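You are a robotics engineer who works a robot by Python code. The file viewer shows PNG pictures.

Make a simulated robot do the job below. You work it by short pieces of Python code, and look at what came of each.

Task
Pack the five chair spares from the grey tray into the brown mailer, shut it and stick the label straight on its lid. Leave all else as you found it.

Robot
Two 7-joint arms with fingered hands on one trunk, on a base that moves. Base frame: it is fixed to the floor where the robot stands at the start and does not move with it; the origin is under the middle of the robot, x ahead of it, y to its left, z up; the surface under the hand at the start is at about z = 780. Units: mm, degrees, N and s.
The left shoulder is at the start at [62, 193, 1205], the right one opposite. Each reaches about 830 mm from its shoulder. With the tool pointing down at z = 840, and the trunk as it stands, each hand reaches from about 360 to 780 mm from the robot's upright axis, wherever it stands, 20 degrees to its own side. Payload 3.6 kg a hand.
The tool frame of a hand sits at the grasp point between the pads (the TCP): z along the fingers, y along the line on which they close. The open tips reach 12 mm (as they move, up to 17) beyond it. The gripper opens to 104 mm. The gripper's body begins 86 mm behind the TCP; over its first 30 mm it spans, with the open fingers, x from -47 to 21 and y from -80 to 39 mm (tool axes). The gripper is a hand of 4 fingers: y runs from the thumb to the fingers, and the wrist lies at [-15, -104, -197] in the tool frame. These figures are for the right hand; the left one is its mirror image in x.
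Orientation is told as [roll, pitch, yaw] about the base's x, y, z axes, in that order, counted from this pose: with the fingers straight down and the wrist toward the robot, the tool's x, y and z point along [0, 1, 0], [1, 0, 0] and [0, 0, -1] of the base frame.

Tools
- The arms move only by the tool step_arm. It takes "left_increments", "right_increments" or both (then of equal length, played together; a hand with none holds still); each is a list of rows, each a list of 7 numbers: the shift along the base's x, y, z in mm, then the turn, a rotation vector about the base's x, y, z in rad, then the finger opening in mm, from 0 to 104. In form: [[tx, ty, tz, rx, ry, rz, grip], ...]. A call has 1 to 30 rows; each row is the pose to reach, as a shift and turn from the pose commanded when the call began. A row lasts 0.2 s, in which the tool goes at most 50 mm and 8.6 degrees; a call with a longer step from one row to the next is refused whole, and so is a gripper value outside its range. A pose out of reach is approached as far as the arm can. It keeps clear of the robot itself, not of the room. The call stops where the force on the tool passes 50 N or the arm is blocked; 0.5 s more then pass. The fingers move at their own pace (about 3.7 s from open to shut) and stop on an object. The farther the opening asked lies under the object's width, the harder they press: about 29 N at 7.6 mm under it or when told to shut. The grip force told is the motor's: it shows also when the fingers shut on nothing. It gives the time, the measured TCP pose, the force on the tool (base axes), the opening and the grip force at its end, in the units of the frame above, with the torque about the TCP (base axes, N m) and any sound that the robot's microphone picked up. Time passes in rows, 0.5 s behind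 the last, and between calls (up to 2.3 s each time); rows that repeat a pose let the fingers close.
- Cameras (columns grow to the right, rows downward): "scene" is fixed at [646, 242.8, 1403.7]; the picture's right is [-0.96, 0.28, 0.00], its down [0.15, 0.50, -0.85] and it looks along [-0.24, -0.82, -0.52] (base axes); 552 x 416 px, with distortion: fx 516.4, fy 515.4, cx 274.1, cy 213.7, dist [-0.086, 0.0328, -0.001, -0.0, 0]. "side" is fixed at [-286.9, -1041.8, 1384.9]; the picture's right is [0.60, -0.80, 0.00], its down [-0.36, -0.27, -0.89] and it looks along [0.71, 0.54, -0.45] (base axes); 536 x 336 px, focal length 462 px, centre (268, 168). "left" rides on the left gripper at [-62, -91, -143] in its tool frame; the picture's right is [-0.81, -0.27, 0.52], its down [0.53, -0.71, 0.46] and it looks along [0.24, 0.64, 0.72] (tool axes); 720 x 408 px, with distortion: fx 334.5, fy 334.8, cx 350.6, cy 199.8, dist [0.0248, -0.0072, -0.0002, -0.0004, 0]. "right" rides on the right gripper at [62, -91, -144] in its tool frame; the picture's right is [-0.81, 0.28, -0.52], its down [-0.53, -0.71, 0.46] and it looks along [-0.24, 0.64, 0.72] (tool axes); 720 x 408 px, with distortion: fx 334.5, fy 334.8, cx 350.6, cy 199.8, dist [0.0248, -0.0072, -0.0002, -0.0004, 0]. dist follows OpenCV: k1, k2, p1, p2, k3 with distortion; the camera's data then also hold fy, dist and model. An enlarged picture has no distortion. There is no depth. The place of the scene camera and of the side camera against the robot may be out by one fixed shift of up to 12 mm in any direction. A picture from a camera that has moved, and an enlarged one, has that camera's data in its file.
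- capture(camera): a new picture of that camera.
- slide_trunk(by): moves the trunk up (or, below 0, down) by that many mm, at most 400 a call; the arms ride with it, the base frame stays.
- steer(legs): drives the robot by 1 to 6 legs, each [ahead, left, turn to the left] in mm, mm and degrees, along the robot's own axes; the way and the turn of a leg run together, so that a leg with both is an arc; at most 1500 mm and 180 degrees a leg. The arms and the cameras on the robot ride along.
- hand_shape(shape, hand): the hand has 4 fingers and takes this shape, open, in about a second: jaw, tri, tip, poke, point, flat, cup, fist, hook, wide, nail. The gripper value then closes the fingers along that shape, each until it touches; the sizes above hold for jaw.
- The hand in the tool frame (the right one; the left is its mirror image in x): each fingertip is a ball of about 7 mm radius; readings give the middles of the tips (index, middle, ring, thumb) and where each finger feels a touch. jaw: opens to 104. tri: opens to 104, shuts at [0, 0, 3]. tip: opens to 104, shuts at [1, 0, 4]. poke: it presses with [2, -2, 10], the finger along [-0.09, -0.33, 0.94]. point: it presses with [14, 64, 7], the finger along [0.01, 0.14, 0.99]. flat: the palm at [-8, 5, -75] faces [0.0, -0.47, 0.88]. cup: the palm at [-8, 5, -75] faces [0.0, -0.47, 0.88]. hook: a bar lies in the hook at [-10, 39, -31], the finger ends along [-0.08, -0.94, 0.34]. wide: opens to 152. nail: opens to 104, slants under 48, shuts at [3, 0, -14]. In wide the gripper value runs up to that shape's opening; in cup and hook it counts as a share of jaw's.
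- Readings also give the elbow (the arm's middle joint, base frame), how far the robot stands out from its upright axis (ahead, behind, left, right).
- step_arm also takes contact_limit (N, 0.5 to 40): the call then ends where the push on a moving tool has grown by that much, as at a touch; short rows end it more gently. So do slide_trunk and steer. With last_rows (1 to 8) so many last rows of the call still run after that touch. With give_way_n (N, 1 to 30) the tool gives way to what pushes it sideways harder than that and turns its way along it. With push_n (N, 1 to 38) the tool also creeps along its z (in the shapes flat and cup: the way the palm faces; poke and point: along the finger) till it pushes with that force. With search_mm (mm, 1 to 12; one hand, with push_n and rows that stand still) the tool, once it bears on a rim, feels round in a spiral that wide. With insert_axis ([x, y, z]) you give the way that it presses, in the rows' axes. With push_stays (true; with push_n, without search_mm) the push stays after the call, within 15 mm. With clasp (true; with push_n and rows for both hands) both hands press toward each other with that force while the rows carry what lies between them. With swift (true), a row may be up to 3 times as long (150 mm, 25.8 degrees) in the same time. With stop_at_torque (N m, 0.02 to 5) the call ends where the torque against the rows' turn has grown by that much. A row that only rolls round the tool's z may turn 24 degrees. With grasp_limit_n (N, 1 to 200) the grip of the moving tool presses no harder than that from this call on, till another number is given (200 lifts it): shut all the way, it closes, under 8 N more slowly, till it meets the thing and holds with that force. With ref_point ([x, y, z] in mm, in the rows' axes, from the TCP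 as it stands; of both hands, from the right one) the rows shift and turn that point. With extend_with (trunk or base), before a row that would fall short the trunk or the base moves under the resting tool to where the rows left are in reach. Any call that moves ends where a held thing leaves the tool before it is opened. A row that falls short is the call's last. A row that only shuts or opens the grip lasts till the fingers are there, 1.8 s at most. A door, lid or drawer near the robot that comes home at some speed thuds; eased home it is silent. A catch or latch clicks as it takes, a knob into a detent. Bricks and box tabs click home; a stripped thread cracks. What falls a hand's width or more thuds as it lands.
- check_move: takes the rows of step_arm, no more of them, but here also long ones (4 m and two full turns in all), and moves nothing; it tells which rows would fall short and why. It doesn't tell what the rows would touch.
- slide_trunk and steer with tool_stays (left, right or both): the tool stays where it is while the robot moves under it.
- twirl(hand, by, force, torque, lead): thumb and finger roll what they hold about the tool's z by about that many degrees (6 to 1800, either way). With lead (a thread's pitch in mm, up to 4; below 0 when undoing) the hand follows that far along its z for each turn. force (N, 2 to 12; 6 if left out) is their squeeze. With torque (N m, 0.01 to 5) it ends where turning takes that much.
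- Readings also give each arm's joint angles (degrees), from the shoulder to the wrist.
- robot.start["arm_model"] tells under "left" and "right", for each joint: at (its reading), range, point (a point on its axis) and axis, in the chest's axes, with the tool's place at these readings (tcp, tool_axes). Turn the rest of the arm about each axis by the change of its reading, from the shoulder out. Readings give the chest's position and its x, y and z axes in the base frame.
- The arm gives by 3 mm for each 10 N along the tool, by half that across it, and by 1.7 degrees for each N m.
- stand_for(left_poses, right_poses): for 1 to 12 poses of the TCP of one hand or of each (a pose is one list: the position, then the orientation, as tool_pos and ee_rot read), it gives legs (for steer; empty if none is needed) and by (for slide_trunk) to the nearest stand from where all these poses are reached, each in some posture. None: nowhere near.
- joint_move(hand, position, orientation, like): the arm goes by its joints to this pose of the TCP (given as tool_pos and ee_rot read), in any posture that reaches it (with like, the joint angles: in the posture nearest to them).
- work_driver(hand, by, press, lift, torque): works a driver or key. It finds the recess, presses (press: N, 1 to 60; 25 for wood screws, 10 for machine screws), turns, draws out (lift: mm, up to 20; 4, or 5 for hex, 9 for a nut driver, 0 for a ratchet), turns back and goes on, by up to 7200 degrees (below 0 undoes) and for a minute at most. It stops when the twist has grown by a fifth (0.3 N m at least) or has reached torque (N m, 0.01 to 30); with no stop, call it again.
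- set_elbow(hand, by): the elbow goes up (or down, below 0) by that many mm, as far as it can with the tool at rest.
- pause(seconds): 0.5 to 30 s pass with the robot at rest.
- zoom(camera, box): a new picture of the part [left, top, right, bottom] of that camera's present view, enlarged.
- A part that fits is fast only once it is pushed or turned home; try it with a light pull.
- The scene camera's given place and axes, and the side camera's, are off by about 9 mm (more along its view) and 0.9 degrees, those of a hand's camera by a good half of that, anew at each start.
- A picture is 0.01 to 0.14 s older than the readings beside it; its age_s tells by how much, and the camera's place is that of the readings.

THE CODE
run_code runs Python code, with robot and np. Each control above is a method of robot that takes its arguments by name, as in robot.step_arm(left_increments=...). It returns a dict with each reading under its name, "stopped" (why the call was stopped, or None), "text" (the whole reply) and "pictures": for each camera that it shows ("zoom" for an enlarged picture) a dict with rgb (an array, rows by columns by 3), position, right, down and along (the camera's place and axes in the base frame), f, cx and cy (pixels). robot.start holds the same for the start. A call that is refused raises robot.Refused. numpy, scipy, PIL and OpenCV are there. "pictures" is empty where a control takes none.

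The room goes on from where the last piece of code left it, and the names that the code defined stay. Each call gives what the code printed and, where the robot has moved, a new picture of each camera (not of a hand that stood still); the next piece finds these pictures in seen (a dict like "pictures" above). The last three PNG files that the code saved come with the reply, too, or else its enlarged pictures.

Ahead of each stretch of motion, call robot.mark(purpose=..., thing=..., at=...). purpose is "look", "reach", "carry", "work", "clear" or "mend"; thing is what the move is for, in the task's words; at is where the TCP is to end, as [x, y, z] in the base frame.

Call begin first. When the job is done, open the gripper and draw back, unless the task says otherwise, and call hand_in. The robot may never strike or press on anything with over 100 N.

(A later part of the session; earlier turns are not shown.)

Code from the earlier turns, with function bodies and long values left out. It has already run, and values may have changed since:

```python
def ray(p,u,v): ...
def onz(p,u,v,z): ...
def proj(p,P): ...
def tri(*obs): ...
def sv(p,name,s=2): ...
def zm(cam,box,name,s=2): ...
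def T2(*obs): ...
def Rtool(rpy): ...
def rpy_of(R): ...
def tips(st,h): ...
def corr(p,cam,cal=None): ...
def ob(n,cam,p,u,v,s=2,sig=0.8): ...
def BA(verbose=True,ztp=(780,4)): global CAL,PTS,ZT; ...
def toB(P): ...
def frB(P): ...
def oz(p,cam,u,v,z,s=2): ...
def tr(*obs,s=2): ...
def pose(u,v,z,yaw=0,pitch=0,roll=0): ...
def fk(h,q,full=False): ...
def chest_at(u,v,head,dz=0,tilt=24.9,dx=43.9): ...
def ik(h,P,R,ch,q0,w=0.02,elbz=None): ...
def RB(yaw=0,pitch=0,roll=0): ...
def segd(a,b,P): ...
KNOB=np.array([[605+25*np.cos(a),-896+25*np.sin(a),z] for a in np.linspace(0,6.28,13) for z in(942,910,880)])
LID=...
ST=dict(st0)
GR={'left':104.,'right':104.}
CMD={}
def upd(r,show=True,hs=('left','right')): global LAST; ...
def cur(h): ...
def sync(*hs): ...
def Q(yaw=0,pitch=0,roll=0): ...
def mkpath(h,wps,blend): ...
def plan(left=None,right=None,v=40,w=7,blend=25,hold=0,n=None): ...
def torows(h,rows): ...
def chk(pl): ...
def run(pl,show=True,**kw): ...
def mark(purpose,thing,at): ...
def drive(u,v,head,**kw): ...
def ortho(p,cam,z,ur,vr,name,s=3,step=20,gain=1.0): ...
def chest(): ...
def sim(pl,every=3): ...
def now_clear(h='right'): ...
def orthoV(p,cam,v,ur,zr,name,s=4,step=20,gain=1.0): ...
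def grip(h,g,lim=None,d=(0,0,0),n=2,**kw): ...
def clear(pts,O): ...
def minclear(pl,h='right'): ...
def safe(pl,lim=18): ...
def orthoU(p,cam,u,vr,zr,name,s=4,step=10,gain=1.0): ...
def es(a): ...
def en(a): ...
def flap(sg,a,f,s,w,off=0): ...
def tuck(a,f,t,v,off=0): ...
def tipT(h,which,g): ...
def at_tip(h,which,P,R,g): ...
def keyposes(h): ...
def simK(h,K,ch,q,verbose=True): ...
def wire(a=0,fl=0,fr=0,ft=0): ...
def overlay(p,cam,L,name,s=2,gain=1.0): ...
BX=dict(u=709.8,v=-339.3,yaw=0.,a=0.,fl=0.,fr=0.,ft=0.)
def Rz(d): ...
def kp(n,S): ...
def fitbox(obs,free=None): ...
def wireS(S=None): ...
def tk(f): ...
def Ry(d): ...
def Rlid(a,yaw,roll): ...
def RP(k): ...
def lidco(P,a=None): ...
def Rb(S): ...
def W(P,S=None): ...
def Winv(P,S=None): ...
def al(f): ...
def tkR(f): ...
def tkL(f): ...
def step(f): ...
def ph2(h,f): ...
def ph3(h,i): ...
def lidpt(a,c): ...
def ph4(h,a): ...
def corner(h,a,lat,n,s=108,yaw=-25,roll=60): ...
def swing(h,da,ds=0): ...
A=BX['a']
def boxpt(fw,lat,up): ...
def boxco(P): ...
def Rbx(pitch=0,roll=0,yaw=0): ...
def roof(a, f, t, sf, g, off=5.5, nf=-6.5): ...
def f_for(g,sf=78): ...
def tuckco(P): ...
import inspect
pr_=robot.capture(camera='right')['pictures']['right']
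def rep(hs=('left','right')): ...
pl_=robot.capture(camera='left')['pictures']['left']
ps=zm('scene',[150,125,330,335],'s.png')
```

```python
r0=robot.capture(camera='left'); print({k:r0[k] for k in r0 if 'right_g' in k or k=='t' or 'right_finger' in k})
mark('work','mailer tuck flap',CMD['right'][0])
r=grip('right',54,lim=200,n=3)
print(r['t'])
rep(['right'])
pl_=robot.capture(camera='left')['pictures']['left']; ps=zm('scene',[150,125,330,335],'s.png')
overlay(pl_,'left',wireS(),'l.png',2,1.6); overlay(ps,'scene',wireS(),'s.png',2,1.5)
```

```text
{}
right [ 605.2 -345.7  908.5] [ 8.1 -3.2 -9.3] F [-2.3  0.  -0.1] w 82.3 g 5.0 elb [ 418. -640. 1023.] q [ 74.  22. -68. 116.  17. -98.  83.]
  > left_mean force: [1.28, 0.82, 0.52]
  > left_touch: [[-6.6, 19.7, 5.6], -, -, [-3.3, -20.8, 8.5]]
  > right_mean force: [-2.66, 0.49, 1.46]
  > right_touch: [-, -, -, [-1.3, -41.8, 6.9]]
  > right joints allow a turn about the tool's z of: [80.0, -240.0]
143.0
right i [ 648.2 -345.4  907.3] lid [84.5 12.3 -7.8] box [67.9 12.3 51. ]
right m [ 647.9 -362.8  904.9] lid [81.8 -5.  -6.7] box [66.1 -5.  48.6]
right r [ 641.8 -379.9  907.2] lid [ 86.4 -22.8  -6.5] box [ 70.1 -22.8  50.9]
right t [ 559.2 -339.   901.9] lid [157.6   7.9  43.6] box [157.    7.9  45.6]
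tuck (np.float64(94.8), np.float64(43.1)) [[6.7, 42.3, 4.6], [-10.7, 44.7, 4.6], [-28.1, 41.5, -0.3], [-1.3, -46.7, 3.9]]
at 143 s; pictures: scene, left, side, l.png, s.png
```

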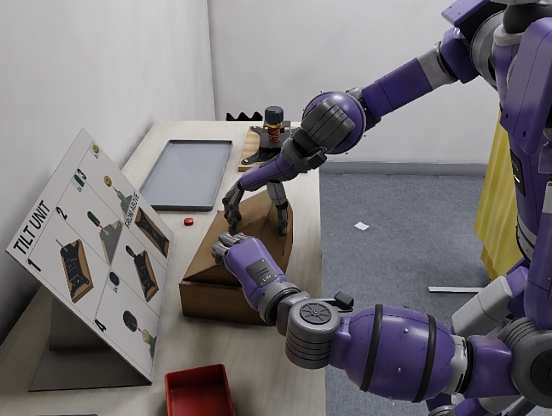

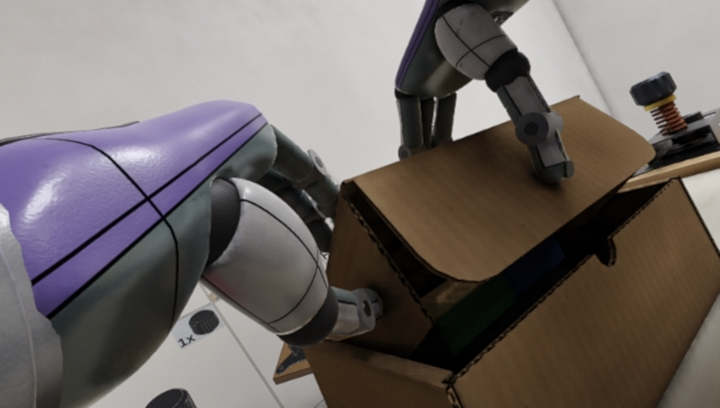

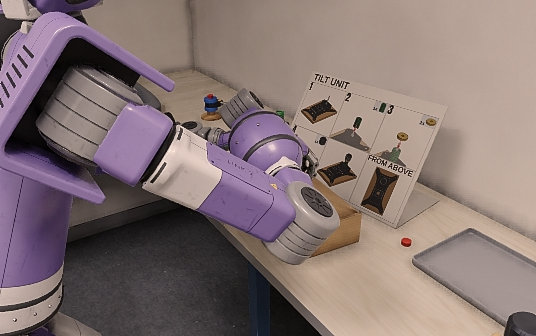

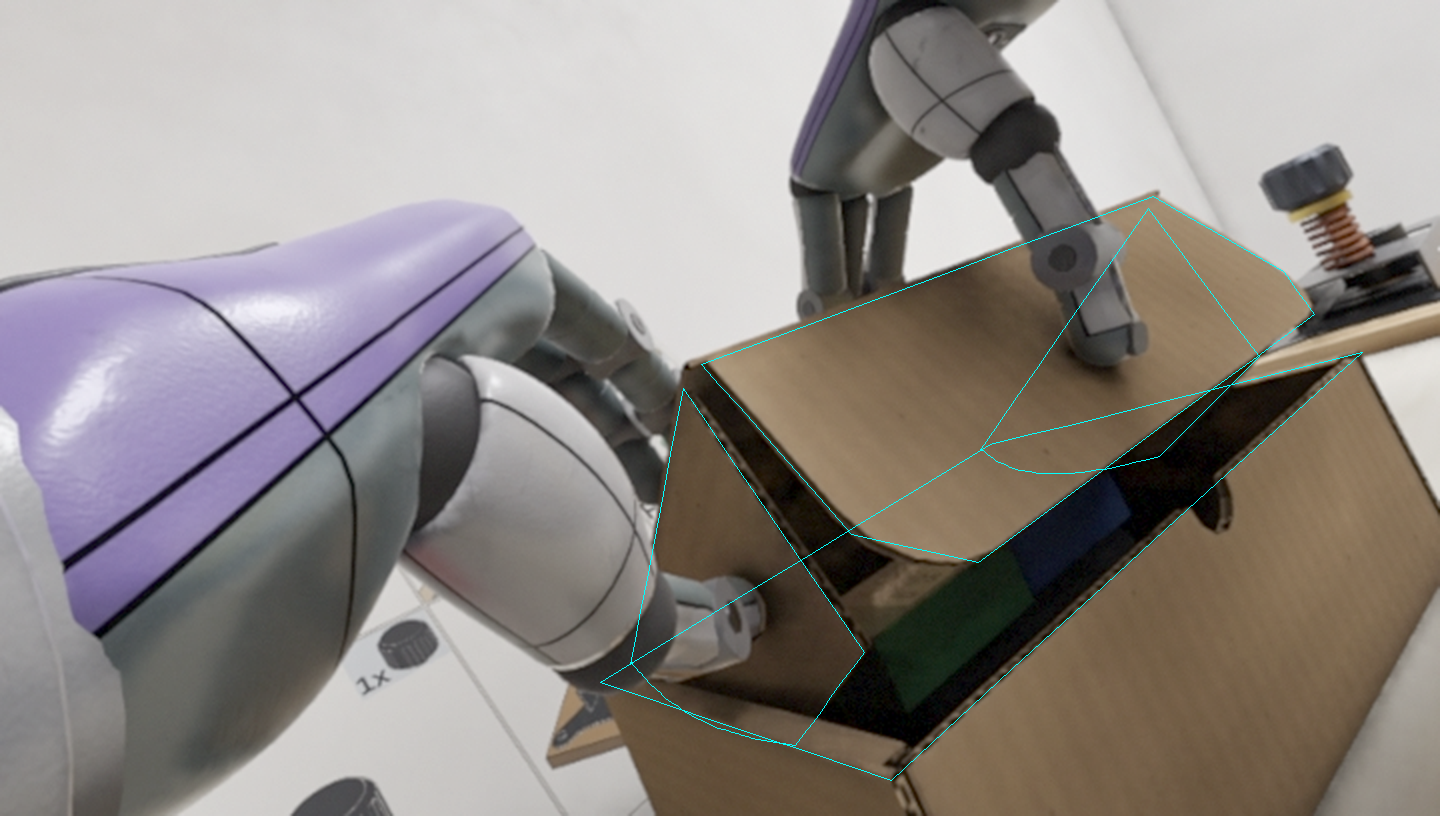

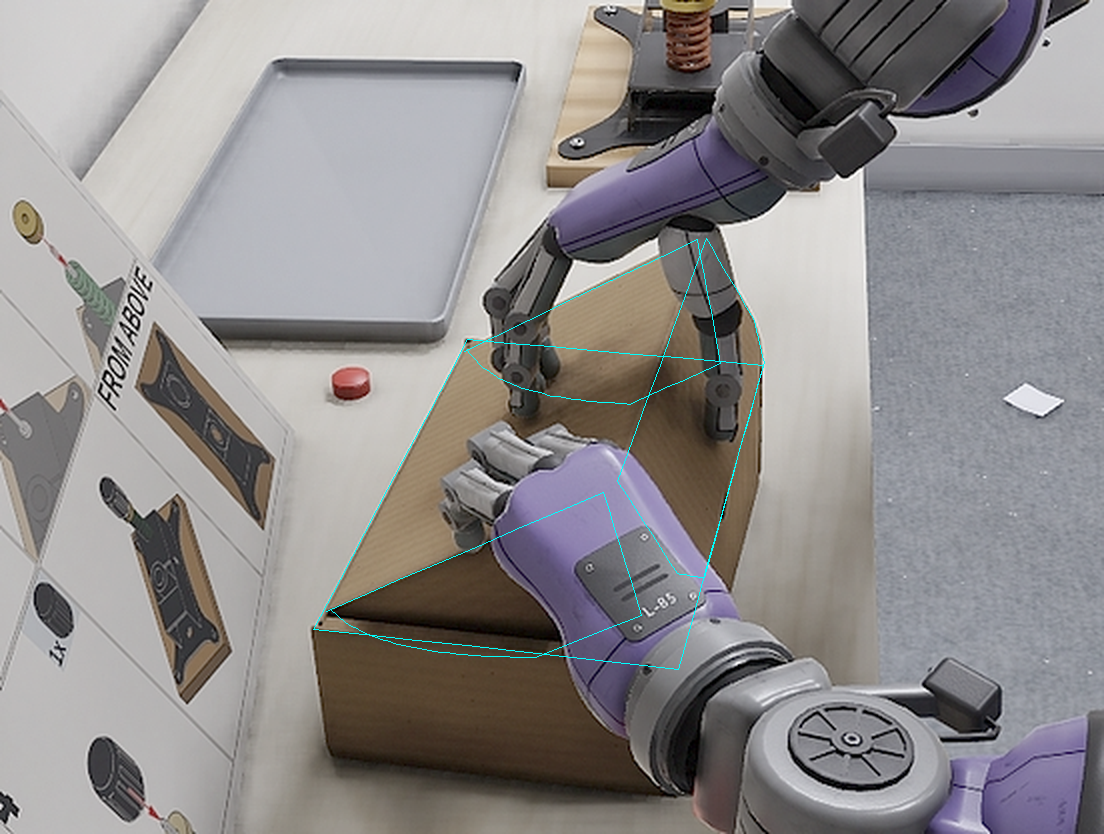

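```python
print(ST['text']); rep(['left'])
print(r0.keys(), r0['text'])
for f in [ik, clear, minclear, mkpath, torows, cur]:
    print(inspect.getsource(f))
print(KNOB, LID)
print(robot.start['arm_model']['left'])
```

```text
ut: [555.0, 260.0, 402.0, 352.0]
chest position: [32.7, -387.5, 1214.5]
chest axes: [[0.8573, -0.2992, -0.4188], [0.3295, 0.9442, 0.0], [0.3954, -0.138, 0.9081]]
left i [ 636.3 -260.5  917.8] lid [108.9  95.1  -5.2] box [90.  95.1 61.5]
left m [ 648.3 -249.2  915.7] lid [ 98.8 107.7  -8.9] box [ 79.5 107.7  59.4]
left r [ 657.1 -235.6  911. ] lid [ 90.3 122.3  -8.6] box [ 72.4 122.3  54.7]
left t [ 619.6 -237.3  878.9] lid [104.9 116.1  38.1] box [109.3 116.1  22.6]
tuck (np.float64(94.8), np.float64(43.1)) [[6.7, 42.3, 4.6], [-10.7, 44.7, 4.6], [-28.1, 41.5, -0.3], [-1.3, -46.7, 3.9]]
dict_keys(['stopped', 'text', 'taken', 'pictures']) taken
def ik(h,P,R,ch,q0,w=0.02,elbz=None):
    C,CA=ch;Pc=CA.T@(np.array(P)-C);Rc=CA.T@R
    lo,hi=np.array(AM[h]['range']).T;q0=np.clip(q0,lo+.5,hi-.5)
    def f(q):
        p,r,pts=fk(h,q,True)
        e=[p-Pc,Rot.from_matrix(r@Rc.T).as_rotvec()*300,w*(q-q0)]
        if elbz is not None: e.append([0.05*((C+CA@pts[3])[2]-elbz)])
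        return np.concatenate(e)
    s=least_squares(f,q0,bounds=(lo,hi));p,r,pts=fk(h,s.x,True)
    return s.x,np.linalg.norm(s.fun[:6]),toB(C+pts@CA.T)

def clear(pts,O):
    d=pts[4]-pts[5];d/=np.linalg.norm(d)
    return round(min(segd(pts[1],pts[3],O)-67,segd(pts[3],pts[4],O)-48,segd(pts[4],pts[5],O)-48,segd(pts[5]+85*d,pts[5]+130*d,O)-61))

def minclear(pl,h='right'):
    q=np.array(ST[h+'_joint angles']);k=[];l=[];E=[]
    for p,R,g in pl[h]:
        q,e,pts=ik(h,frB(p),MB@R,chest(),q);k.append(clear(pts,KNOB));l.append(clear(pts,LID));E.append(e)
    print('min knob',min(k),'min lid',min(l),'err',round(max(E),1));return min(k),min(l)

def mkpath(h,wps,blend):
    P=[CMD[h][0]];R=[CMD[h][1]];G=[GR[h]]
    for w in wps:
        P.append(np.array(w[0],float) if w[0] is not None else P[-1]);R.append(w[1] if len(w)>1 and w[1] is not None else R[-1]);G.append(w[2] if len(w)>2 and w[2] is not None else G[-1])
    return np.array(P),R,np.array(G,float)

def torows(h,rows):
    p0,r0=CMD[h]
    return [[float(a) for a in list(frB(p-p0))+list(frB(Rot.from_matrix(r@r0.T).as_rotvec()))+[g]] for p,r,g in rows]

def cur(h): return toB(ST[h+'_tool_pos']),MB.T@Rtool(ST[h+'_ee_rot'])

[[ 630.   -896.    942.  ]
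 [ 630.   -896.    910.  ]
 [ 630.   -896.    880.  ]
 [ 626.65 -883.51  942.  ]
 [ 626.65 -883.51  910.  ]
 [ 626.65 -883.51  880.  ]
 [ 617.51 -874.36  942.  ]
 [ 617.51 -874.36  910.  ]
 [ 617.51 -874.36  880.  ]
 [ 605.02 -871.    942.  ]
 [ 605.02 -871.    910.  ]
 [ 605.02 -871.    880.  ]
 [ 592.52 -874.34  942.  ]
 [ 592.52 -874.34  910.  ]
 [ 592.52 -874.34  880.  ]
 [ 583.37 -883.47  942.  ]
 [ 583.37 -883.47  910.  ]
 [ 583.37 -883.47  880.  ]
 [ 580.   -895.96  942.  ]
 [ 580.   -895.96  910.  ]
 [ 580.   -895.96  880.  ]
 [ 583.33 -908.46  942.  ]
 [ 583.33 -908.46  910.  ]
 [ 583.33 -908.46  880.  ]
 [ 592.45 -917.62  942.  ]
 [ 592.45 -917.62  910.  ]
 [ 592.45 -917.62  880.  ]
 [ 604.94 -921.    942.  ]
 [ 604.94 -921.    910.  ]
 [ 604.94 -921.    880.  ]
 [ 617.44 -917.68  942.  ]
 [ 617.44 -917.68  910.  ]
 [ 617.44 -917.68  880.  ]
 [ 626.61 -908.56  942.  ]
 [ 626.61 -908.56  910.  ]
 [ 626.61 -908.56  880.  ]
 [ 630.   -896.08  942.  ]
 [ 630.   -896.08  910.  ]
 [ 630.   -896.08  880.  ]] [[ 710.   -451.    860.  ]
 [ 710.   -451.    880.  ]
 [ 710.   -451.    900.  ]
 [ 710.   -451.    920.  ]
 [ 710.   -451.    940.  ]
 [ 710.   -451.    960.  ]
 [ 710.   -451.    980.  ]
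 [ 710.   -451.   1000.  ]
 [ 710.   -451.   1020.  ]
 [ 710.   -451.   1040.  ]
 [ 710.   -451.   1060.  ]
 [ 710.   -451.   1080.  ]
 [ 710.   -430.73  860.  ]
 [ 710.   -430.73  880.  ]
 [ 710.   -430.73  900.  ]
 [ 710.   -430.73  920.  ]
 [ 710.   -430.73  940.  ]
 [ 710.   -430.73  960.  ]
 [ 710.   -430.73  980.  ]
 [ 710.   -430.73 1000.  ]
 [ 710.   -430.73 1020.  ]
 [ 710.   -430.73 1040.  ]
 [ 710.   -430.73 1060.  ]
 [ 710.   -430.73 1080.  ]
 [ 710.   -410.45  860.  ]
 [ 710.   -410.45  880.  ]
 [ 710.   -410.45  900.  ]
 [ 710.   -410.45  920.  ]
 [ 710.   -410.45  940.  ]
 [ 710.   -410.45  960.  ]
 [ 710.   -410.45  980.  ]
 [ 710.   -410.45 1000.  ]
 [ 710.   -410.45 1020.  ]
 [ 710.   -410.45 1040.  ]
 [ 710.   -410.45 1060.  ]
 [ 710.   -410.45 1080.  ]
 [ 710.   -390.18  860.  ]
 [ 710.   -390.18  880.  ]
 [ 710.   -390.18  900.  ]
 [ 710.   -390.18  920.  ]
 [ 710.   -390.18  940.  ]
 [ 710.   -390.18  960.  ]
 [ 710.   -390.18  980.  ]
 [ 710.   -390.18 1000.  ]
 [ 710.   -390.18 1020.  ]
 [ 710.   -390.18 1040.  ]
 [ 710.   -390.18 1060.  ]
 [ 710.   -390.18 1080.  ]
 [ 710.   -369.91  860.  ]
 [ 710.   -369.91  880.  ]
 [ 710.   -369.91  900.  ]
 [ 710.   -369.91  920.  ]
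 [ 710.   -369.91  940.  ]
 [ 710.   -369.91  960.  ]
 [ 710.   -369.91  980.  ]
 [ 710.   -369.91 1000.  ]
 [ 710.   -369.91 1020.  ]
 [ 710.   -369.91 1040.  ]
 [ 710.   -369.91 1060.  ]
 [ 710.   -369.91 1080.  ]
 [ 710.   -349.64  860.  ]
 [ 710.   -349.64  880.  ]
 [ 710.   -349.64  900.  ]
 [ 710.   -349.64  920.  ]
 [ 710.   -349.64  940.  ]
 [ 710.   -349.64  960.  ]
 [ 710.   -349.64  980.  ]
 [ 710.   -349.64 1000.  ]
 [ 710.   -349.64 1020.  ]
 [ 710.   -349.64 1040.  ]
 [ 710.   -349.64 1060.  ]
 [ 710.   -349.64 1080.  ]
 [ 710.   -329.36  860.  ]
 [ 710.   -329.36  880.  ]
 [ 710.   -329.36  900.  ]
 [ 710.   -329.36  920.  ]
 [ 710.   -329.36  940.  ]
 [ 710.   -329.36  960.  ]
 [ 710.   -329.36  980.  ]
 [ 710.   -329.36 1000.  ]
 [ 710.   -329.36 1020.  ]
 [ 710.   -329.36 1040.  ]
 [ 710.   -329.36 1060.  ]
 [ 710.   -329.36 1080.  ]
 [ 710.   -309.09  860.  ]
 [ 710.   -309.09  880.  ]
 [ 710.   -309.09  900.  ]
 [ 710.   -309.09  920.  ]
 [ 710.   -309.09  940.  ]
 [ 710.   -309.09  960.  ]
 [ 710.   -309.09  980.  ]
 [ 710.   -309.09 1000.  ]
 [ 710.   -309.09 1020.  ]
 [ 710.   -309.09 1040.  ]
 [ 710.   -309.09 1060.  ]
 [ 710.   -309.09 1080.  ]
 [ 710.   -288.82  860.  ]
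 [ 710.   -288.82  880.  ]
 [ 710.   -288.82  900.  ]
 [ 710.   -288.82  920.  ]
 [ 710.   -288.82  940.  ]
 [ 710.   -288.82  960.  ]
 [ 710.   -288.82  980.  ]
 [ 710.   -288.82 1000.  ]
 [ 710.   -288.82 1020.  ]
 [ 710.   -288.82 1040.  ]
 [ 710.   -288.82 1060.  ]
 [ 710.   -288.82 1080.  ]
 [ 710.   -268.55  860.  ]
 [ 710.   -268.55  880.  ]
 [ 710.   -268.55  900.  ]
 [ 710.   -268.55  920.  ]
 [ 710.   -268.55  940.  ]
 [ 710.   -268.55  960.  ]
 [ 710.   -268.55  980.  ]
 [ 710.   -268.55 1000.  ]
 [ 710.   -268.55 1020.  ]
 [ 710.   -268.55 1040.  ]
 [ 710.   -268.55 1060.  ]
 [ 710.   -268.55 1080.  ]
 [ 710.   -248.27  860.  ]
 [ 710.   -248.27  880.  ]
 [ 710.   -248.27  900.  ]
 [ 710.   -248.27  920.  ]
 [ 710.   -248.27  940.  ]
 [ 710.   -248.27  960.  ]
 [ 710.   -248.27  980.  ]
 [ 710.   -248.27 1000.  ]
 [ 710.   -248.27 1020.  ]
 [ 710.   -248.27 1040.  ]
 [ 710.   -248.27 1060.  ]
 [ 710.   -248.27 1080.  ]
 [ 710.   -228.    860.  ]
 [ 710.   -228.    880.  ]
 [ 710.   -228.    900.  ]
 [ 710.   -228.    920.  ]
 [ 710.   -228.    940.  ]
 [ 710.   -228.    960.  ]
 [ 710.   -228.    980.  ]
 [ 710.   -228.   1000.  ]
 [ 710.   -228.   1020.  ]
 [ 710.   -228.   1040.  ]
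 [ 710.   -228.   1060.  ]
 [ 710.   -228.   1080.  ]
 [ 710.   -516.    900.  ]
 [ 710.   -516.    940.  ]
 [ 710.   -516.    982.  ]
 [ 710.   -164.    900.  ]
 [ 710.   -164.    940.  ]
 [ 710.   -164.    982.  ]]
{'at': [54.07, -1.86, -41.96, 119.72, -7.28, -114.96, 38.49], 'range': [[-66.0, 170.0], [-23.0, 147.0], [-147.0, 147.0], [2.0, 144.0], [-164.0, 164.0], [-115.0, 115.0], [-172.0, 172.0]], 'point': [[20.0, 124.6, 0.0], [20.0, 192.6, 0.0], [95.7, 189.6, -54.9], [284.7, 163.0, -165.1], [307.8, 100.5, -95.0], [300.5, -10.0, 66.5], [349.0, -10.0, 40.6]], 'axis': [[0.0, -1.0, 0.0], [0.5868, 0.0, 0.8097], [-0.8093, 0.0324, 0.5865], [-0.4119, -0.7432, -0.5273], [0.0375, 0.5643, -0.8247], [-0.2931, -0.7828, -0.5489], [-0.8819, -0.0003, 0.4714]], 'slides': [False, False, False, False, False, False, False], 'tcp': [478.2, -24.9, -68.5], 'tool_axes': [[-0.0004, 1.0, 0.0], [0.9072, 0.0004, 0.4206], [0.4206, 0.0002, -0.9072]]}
at 143 s; pictures: none, as the robot has not moved
```

```python
print(ST['text'])
```

```text
t: 143.0
left_tool_pos: [510.5, -440.0, 899.7]
left_ee_rot: [-14.1, -53.6, -60.2]
left_ft_force: [1.7, 0.3, 2.2]
left_mean force: [1.28, 0.82, 0.52]
left_moment: [0.06, 0.05, 0.0]
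left_gripper_width: 34.0
left_grasp_force: 1.5
left_shape: jaw
left_fingertips: [[-5.5, 24.4, 4.0], [11.0, 23.7, 2.6], [26.8, 18.6, -0.3], [1.2, -23.4, 3.1]]
left_touch: [[-6.6, 19.7, 5.6], -, -, [-3.3, -20.8, 8.5]]
left_joint angles: [27.6, 27.7, -8.4, 96.7, 114.5, -41.7, -75.9]
left_elbow: [200.4, -92.4, 929.0]
right_tool_pos: [455.5, -527.5, 908.5]
right_ee_rot: [8.1, -3.2, -28.7]
right_ft_force: [-2.2, 0.8, -0.1]
right_mean force: [-2.66, 0.49, 1.46]
right_moment: [0.02, 0.06, 0.03]
right_gripper_width: 82.3
right_grasp_force: 5.0
right_shape: jaw
right_fingertips: [[6.7, 42.3, 4.6], [-10.7, 44.7, 4.6], [-28.1, 41.5, -0.3], [-1.3, -46.7, 3.9]]
right_touch: [-, -, -, [-1.3, -41.8, 6.9]]
right_joint angles: [74.4, 22.3, -67.7, 115.6, 16.6, -97.6, 82.9]
right_elbow: [180.8, -742.1, 1023.3]
right joints allow a turn about the tool's z of: [80.0, -240.0]
trunk travel left (down, up): [-437.0, 99.0]
robot x, y, heading: [-9.2, -371.1, -19.1]
stands out: [555.0, 260.0, 402.0, 352.0]
chest position: [32.7, -387.5, 1214.5]
chest axes: [[0.8573, -0.2992, -0.4188], [0.3295, 0.9442, 0.0], [0.3954, -0.138, 0.9081]]
at 143 s; pictures: none, as the robot has not moved
```

```python
sync()
RL=CMD['left'][1]
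a=at_tip('left','t',boxpt(109,119,9.0),RL,58.); b=at_tip('left','t',boxpt(109,118.5,-1.0),RL,58.)
print(CMD['left'][0],a[0],b[0], [lidco(b[0]+RL@tipT('left',k,58)).round(1) for k in 'im'])
mark('work','mailer (hold it down)',b[0])
p0=CMD['left'][0]
rows=[(p0+(a[0]-p0)*k,RL,58.) for k in (.15,.4,.65,.85,1)]+[(a[0]+(b[0]-a[0])*k,RL,58.) for k in np.linspace(.12,1,9)]
r=run({'left':rows},contact_limit=11)
rep(['left'])
pl_=robot.capture(camera='left')['pictures']['left']; pr_=robot.capture(camera='right')['pictures']['right']
overlay(pl_,'left',wireS(),'l.png',2,1.6); overlay(pr_,'right',wireS(),'r.png',2,1.5)
```

```text
[ 627.88 -244.9   899.7 ] [ 635.66 -246.78  896.53] [ 635.59 -247.28  886.53] [array([95.8, 89.6, -9. ]), array([ 84.2, 101.4, -13.1])]
left [ 635.2 -247.2  895.1] [-14.2 -53.3 -40.8] F [ 0.2 -0.   7.5] w 62.1 g 0.1 elb [228. -26. 929.] q [ 29.  27.  -9.  94. 114. -43. -77.]
  > left_touch: [-, -, -, [1.9, -41.9, 7.3]]
  > right_touch: [-, -, [-28.6, 40.5, 6.5], [-1.0, -40.5, 6.9]]
  > left joints allow a turn about the tool's z of: [150.0, -20.0]
  > stopped in row 14 (left hand): the force on the tool changed by as much as was asked; the commanded pose now lies on the row's line, as far along as the tool got
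STOPPED stopped in row 14 (left hand): the force on the tool changed by as much as was asked; the commanded pose now lies on the row's line, as far along as the tool got
left i [ 649.  -268.   922.7] lid [ 99.9  89.2 -16.4] box [76.4 89.2 66.4]
left m [ 661.2 -257.1  920.3] lid [ 89.5 101.5 -20.1] box [ 65.6 101.5  64. ]
left r [ 673.9 -244.5  920.2] lid [ 80.  115.5 -25.7] box [ 54.6 115.5  63.9]
left t [ 620.7 -234.6  862.8] lid [ 95.8 118.9  51.5] box [108.6 118.9   6.5]
tuck (np.float64(95.4), np.float64(42.0)) [[6.7, 42.3, 4.6], [-10.7, 44.7, 4.6], [-27.9, 43.7, 0.2], [-1.5, -46.2, 3.5]]
at 147 s; pictures: scene, left, side, l.png, r.png
```

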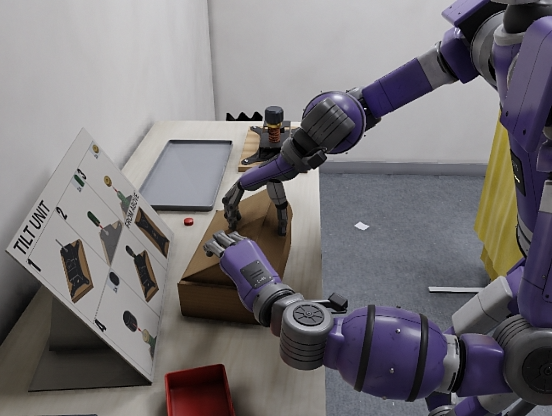

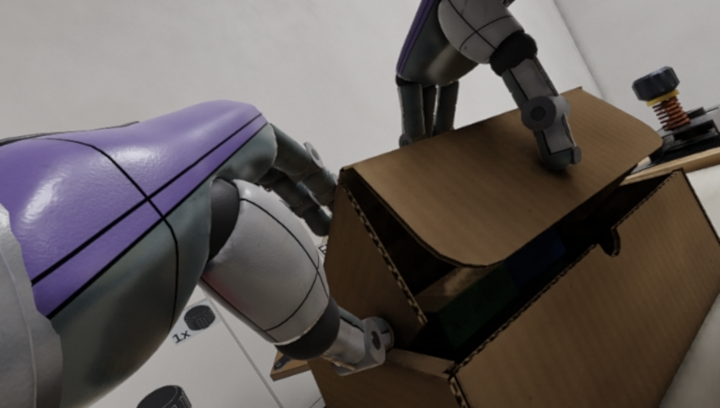

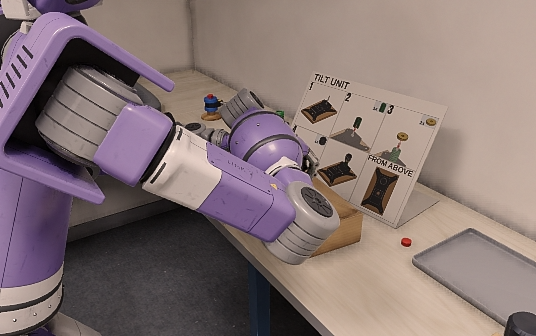

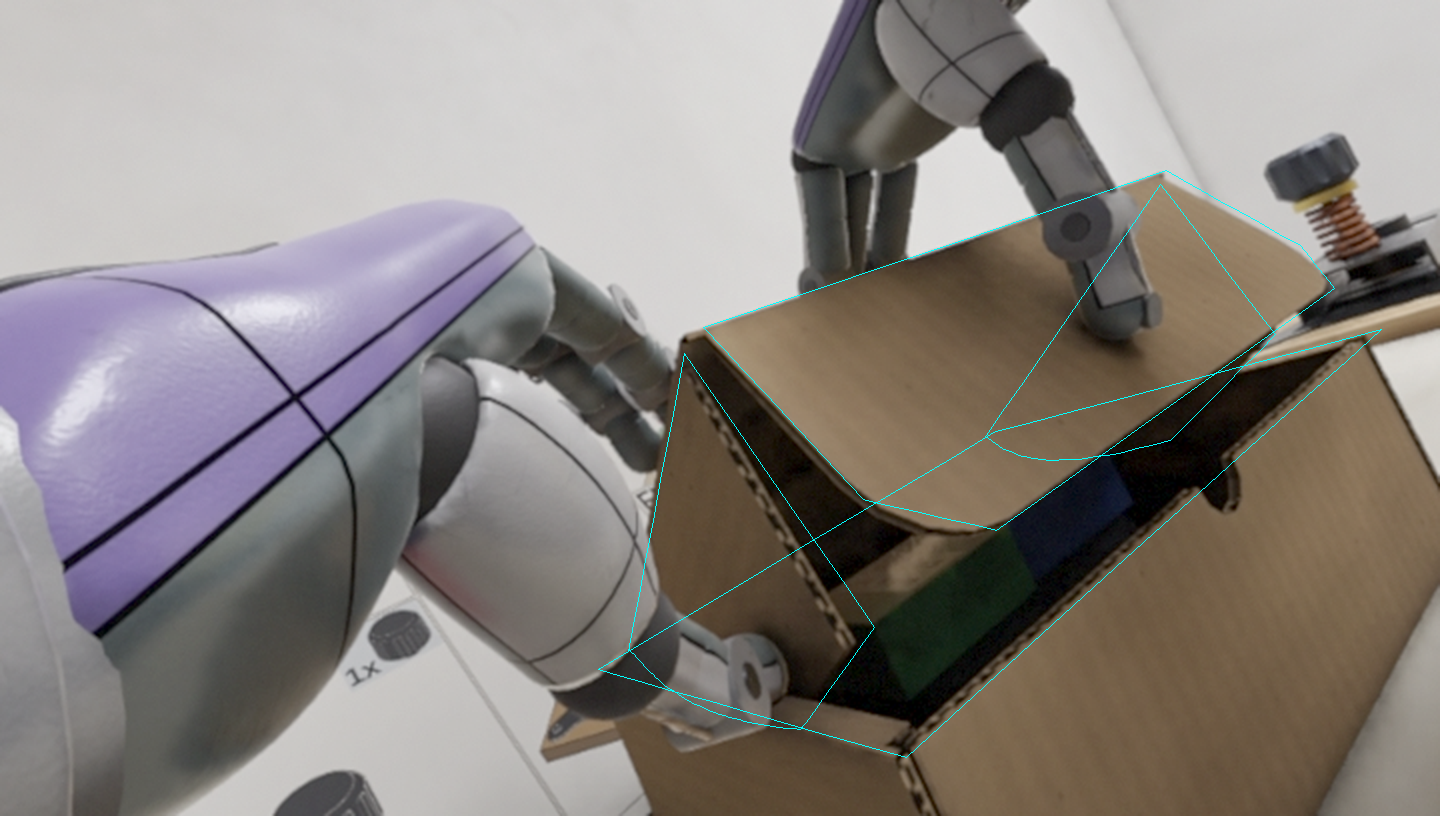

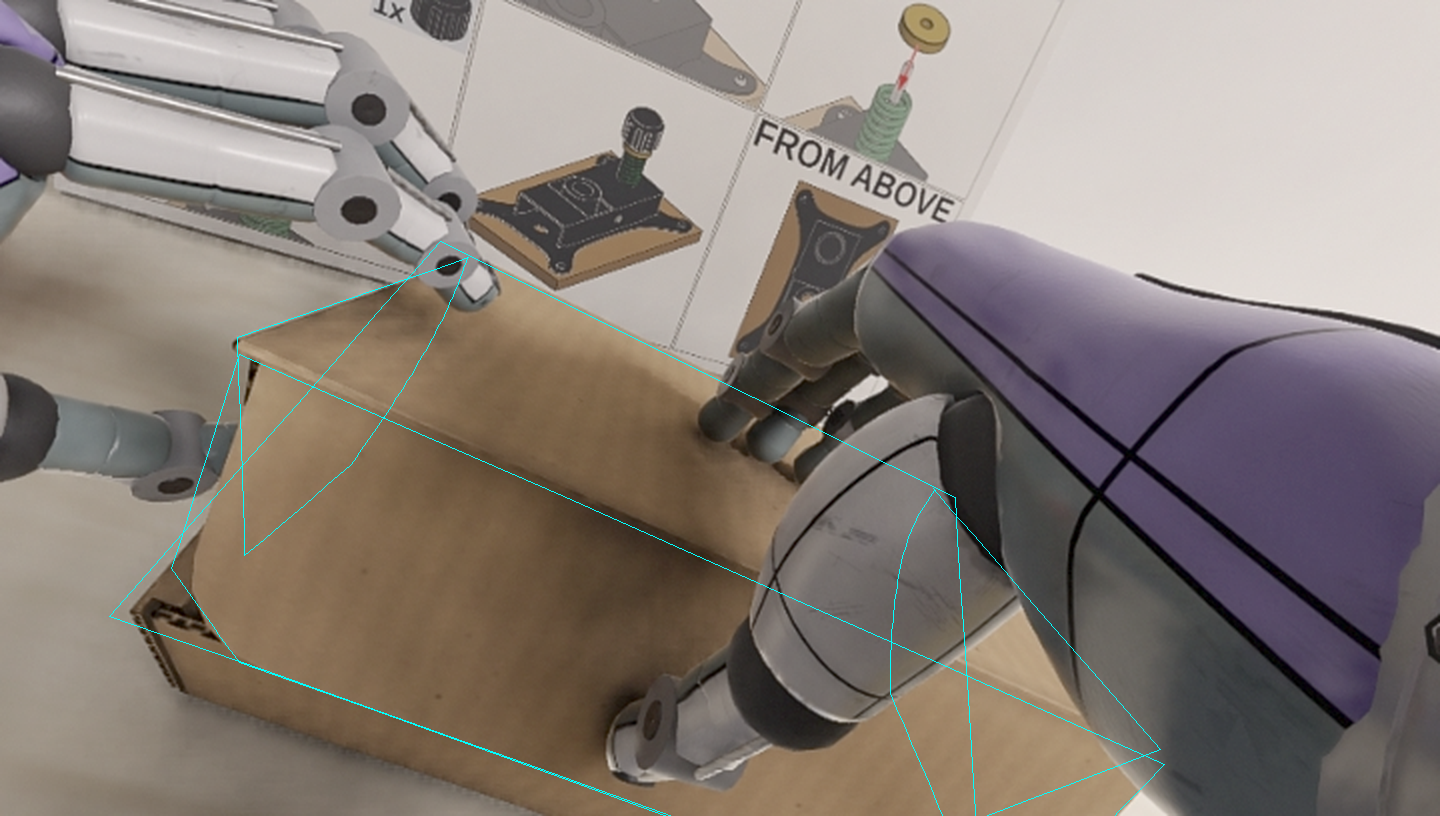

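```python
ps=zm('scene',[150,125,330,335],'s.png');overlay(ps,'scene',wireS(),'s.png',2,1.5)
print(ST['right_ft_force'],ST['right_grasp_force'],ST['right_gripper_width'],cur('right')[0])
```

```text
[-1.6, -0.2, 2.1] 5.2 82.3 [ 605.48 -346.03  908.9 ]
at 147 s; pictures: s.png
```

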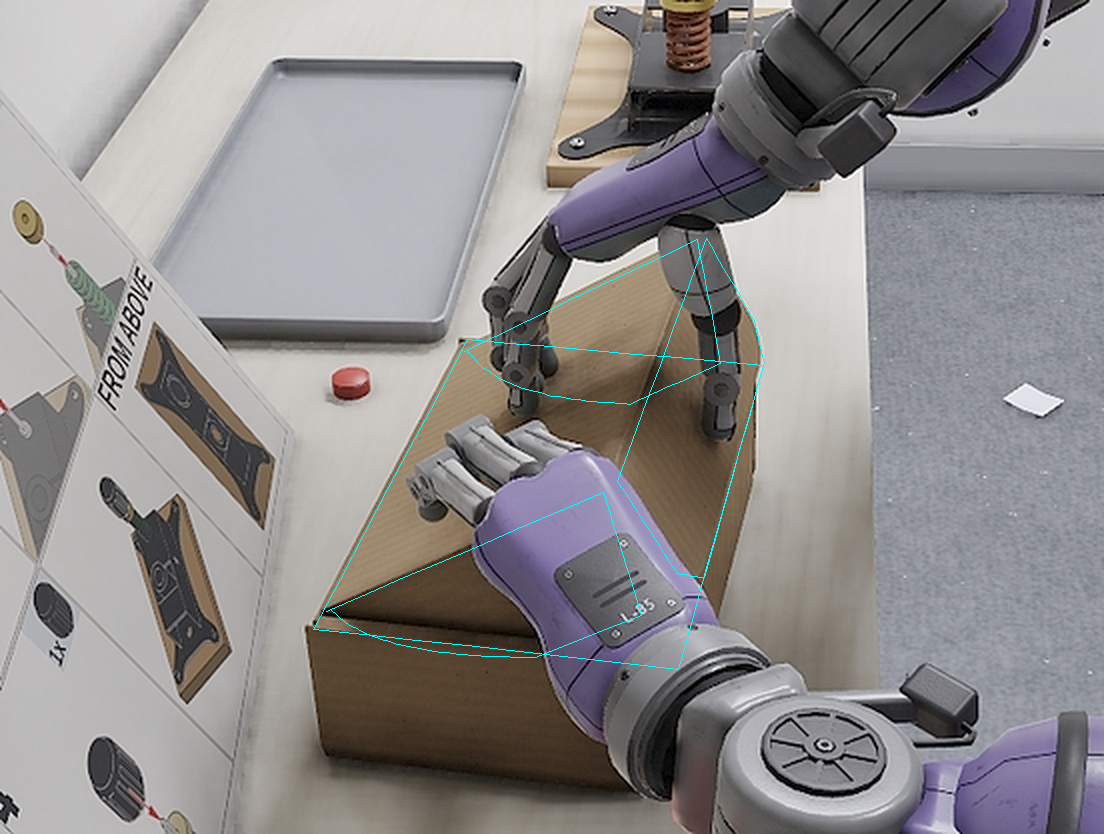

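```python
fitbox([(ps,'scene',2,dict(BLT=(306,627),BRT=(459,339),BLB=(324,755))),
        (pl_,'left',2,dict(FLT=(897,757),FRT=(1364,340),tktL=(985,533),notchL=(1195,490),notchR=(1228,458))),
        (pr_,'right',2,dict(FLT=(131,612)))],free=['u','v','yaw','ft'])
rep()
def tiptk(a,f): return (154*np.sin(np.radians(a))+67*np.sin(np.radians(a+f))).round(1),(154*np.cos(np.radians(a))+67*np.cos(np.radians(a+f))).round(1)
for a in (58,62,65,70): print(a,[tiptk(a,f) for f in (100,104,108,112)])
```

```text
{'u': 717.8, 'v': -366.6, 'yaw': -6.5, 'a': 58.4, 'fl': 95.5, 'fr': 97.5, 'ft': 96.0, 'z': 0.0, 'rx': 0.0, 'ry': 0.0}
{'scene:BLT': 1.0, 'scene:BRT': 0.2, 'scene:BLB': 0.5, 'left:FLT': 1.7, 'left:FRT': 3.5, 'left:tktL': 0.1, 'left:notchL': 2.9, 'left:notchR': 2.6, 'right:FLT': 2.1}
left i [ 649.  -268.   922.7] lid [102.5  90.2 -14.8] box [79.5 90.2 66.4]
left m [ 661.2 -257.1  920.3] lid [ 92.  102.4 -18.6] box [ 68.6 102.4  64. ]
left r [ 673.9 -244.5  920.2] lid [ 82.4 116.3 -24.3] box [ 57.4 116.3  63.9]
left t [ 620.7 -234.6  862.8] lid [ 98.2 120.2  52.9] box [111.4 120.2   6.5]
right i [ 648.5 -345.7  907.7] lid [87.6 12.9 -6.4] box [71.2 12.9 51.4]
right m [ 648.2 -363.2  905.4] lid [85.  -4.4 -5.4] box [69.5 -4.4 49.1]
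right r [ 644.3 -380.4  907.3] lid [ 87.6 -22.   -5.9] box [ 71.5 -22.   51. ]
right t [ 560.  -339.6  902.6] lid [160.3   9.   44.5] box [159.8   9.   46.3]
tuck (np.float64(91.1), np.float64(44.3)) [[6.7, 42.3, 4.6], [-10.7, 44.7, 4.6], [-27.9, 43.7, 0.2], [-1.5, -46.2, 3.5]]
58 [(np.float64(155.7), np.float64(19.5)), (np.float64(151.3), np.float64(17.9)), (np.float64(146.8), np.float64(16.6)), (np.float64(142.2), np.float64(15.6))]
62 [(np.float64(156.7), np.float64(8.6)), (np.float64(152.2), np.float64(7.3)), (np.float64(147.6), np.float64(6.3)), (np.float64(143.0), np.float64(5.7))]
65 [(np.float64(156.9), np.float64(0.4)), (np.float64(152.4), np.float64(-0.7)), (np.float64(147.7), np.float64(-1.4)), (np.float64(143.1), np.float64(-1.8))]
70 [(np.float64(156.3), np.float64(-13.3)), (np.float64(151.7), np.float64(-14.0)), (np.float64(147.1), np.float64(-14.3)), (np.float64(142.4), np.float64(-14.3))]
at 147 s; pictures: none, as the robot has not moved
```

```python
BX['a']=A=59.4
sync()
pL,RL=CMD['left']
ks=[0,0.05,.2,.4,.6,.8,.93,1]
R_=[swing('right',1.8*k,-12*k) for k in ks]
L_=[(pL+[0,0,-2.5*min(1,(i+1)/2)],RL,GR['left']) for i in range(len(ks))]
mark('work','mailer tuck flap',R_[-1][0])
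r=run({'left':L_,'right':R_})
BX['a']=A=61.2;BX['ft']=108
rep()
pl_=robot.capture(camera='left')['pictures']['left']; pr_=robot.capture(camera='right')['pictures']['right'];ps=zm('scene',[150,125,330,335],'s.png')
overlay(pl_,'left',wireS(),'l.png',2,1.6); overlay(pr_,'right',wireS(),'r.png',2,1.5);overlay(ps,'scene',wireS(),'s.png',2,1.5)
```

```text
left [ 634.7 -246.8  892.8] [-14.2 -53.2 -40.9] F [-0.8  1.9  9.4] w 61.7 g 0.1 elb [230. -27. 928.] q [ 29.  27.  -9.  94. 114. -43. -77.]
right [ 613.7 -346.8  901.6] [ 7.9 -5.1 -9.4] F [-3.6  0.4  1.8] w 82.3 g 4.6 elb [ 414. -641. 1018.] q [ 74.  22. -69. 114.  14. -95.  83.]
  > left_touch: [-, -, -, [0.1, -41.8, 6.7]]
  > right_touch: [-, -, -, [-1.2, -41.6, 6.6]]
  > left joints allow a turn about the tool's z of: [150.0, -20.0]
  > right joints allow a turn about the tool's z of: [30.0, -240.0]
left i [ 648.6 -267.7  920.3] lid [100.9  90.4 -17.6] box [80.  90.4 64. ]
left m [ 660.8 -256.8  918. ] lid [ 90.2 102.6 -20.8] box [ 69.  102.6  61.7]
left r [ 673.5 -244.3  917.8] lid [ 80.4 116.5 -26.1] box [ 57.9 116.5  61.5]
left t [ 619.5 -233.9  862.7] lid [101.8 120.8  48.7] box [112.7 120.8   6.4]
right i [ 656.8 -346.6  901.4] lid [76.8 13.  -9.3] box [62.9 13.  45.1]
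right m [ 656.6 -364.   899.6] lid [74.4 -4.3 -8.5] box [61.1 -4.3 43.3]
right r [ 649.8 -381.2  901.8] lid [ 79.7 -22.2  -8.1] box [ 66.  -22.2  45.5]
right t [ 567.6 -340.5  893.3] lid [151.2   9.   40.9] box [152.2   9.   37. ]
tuck (np.float64(104.0), np.float64(40.3)) [[6.6, 42.3, 4.9], [-10.7, 44.7, 4.6], [-28.3, 41.0, -0.4], [-1.8, -47.1, 3.9]]
at 149 s; pictures: scene, right, side, l.png, r.png, s.png
```

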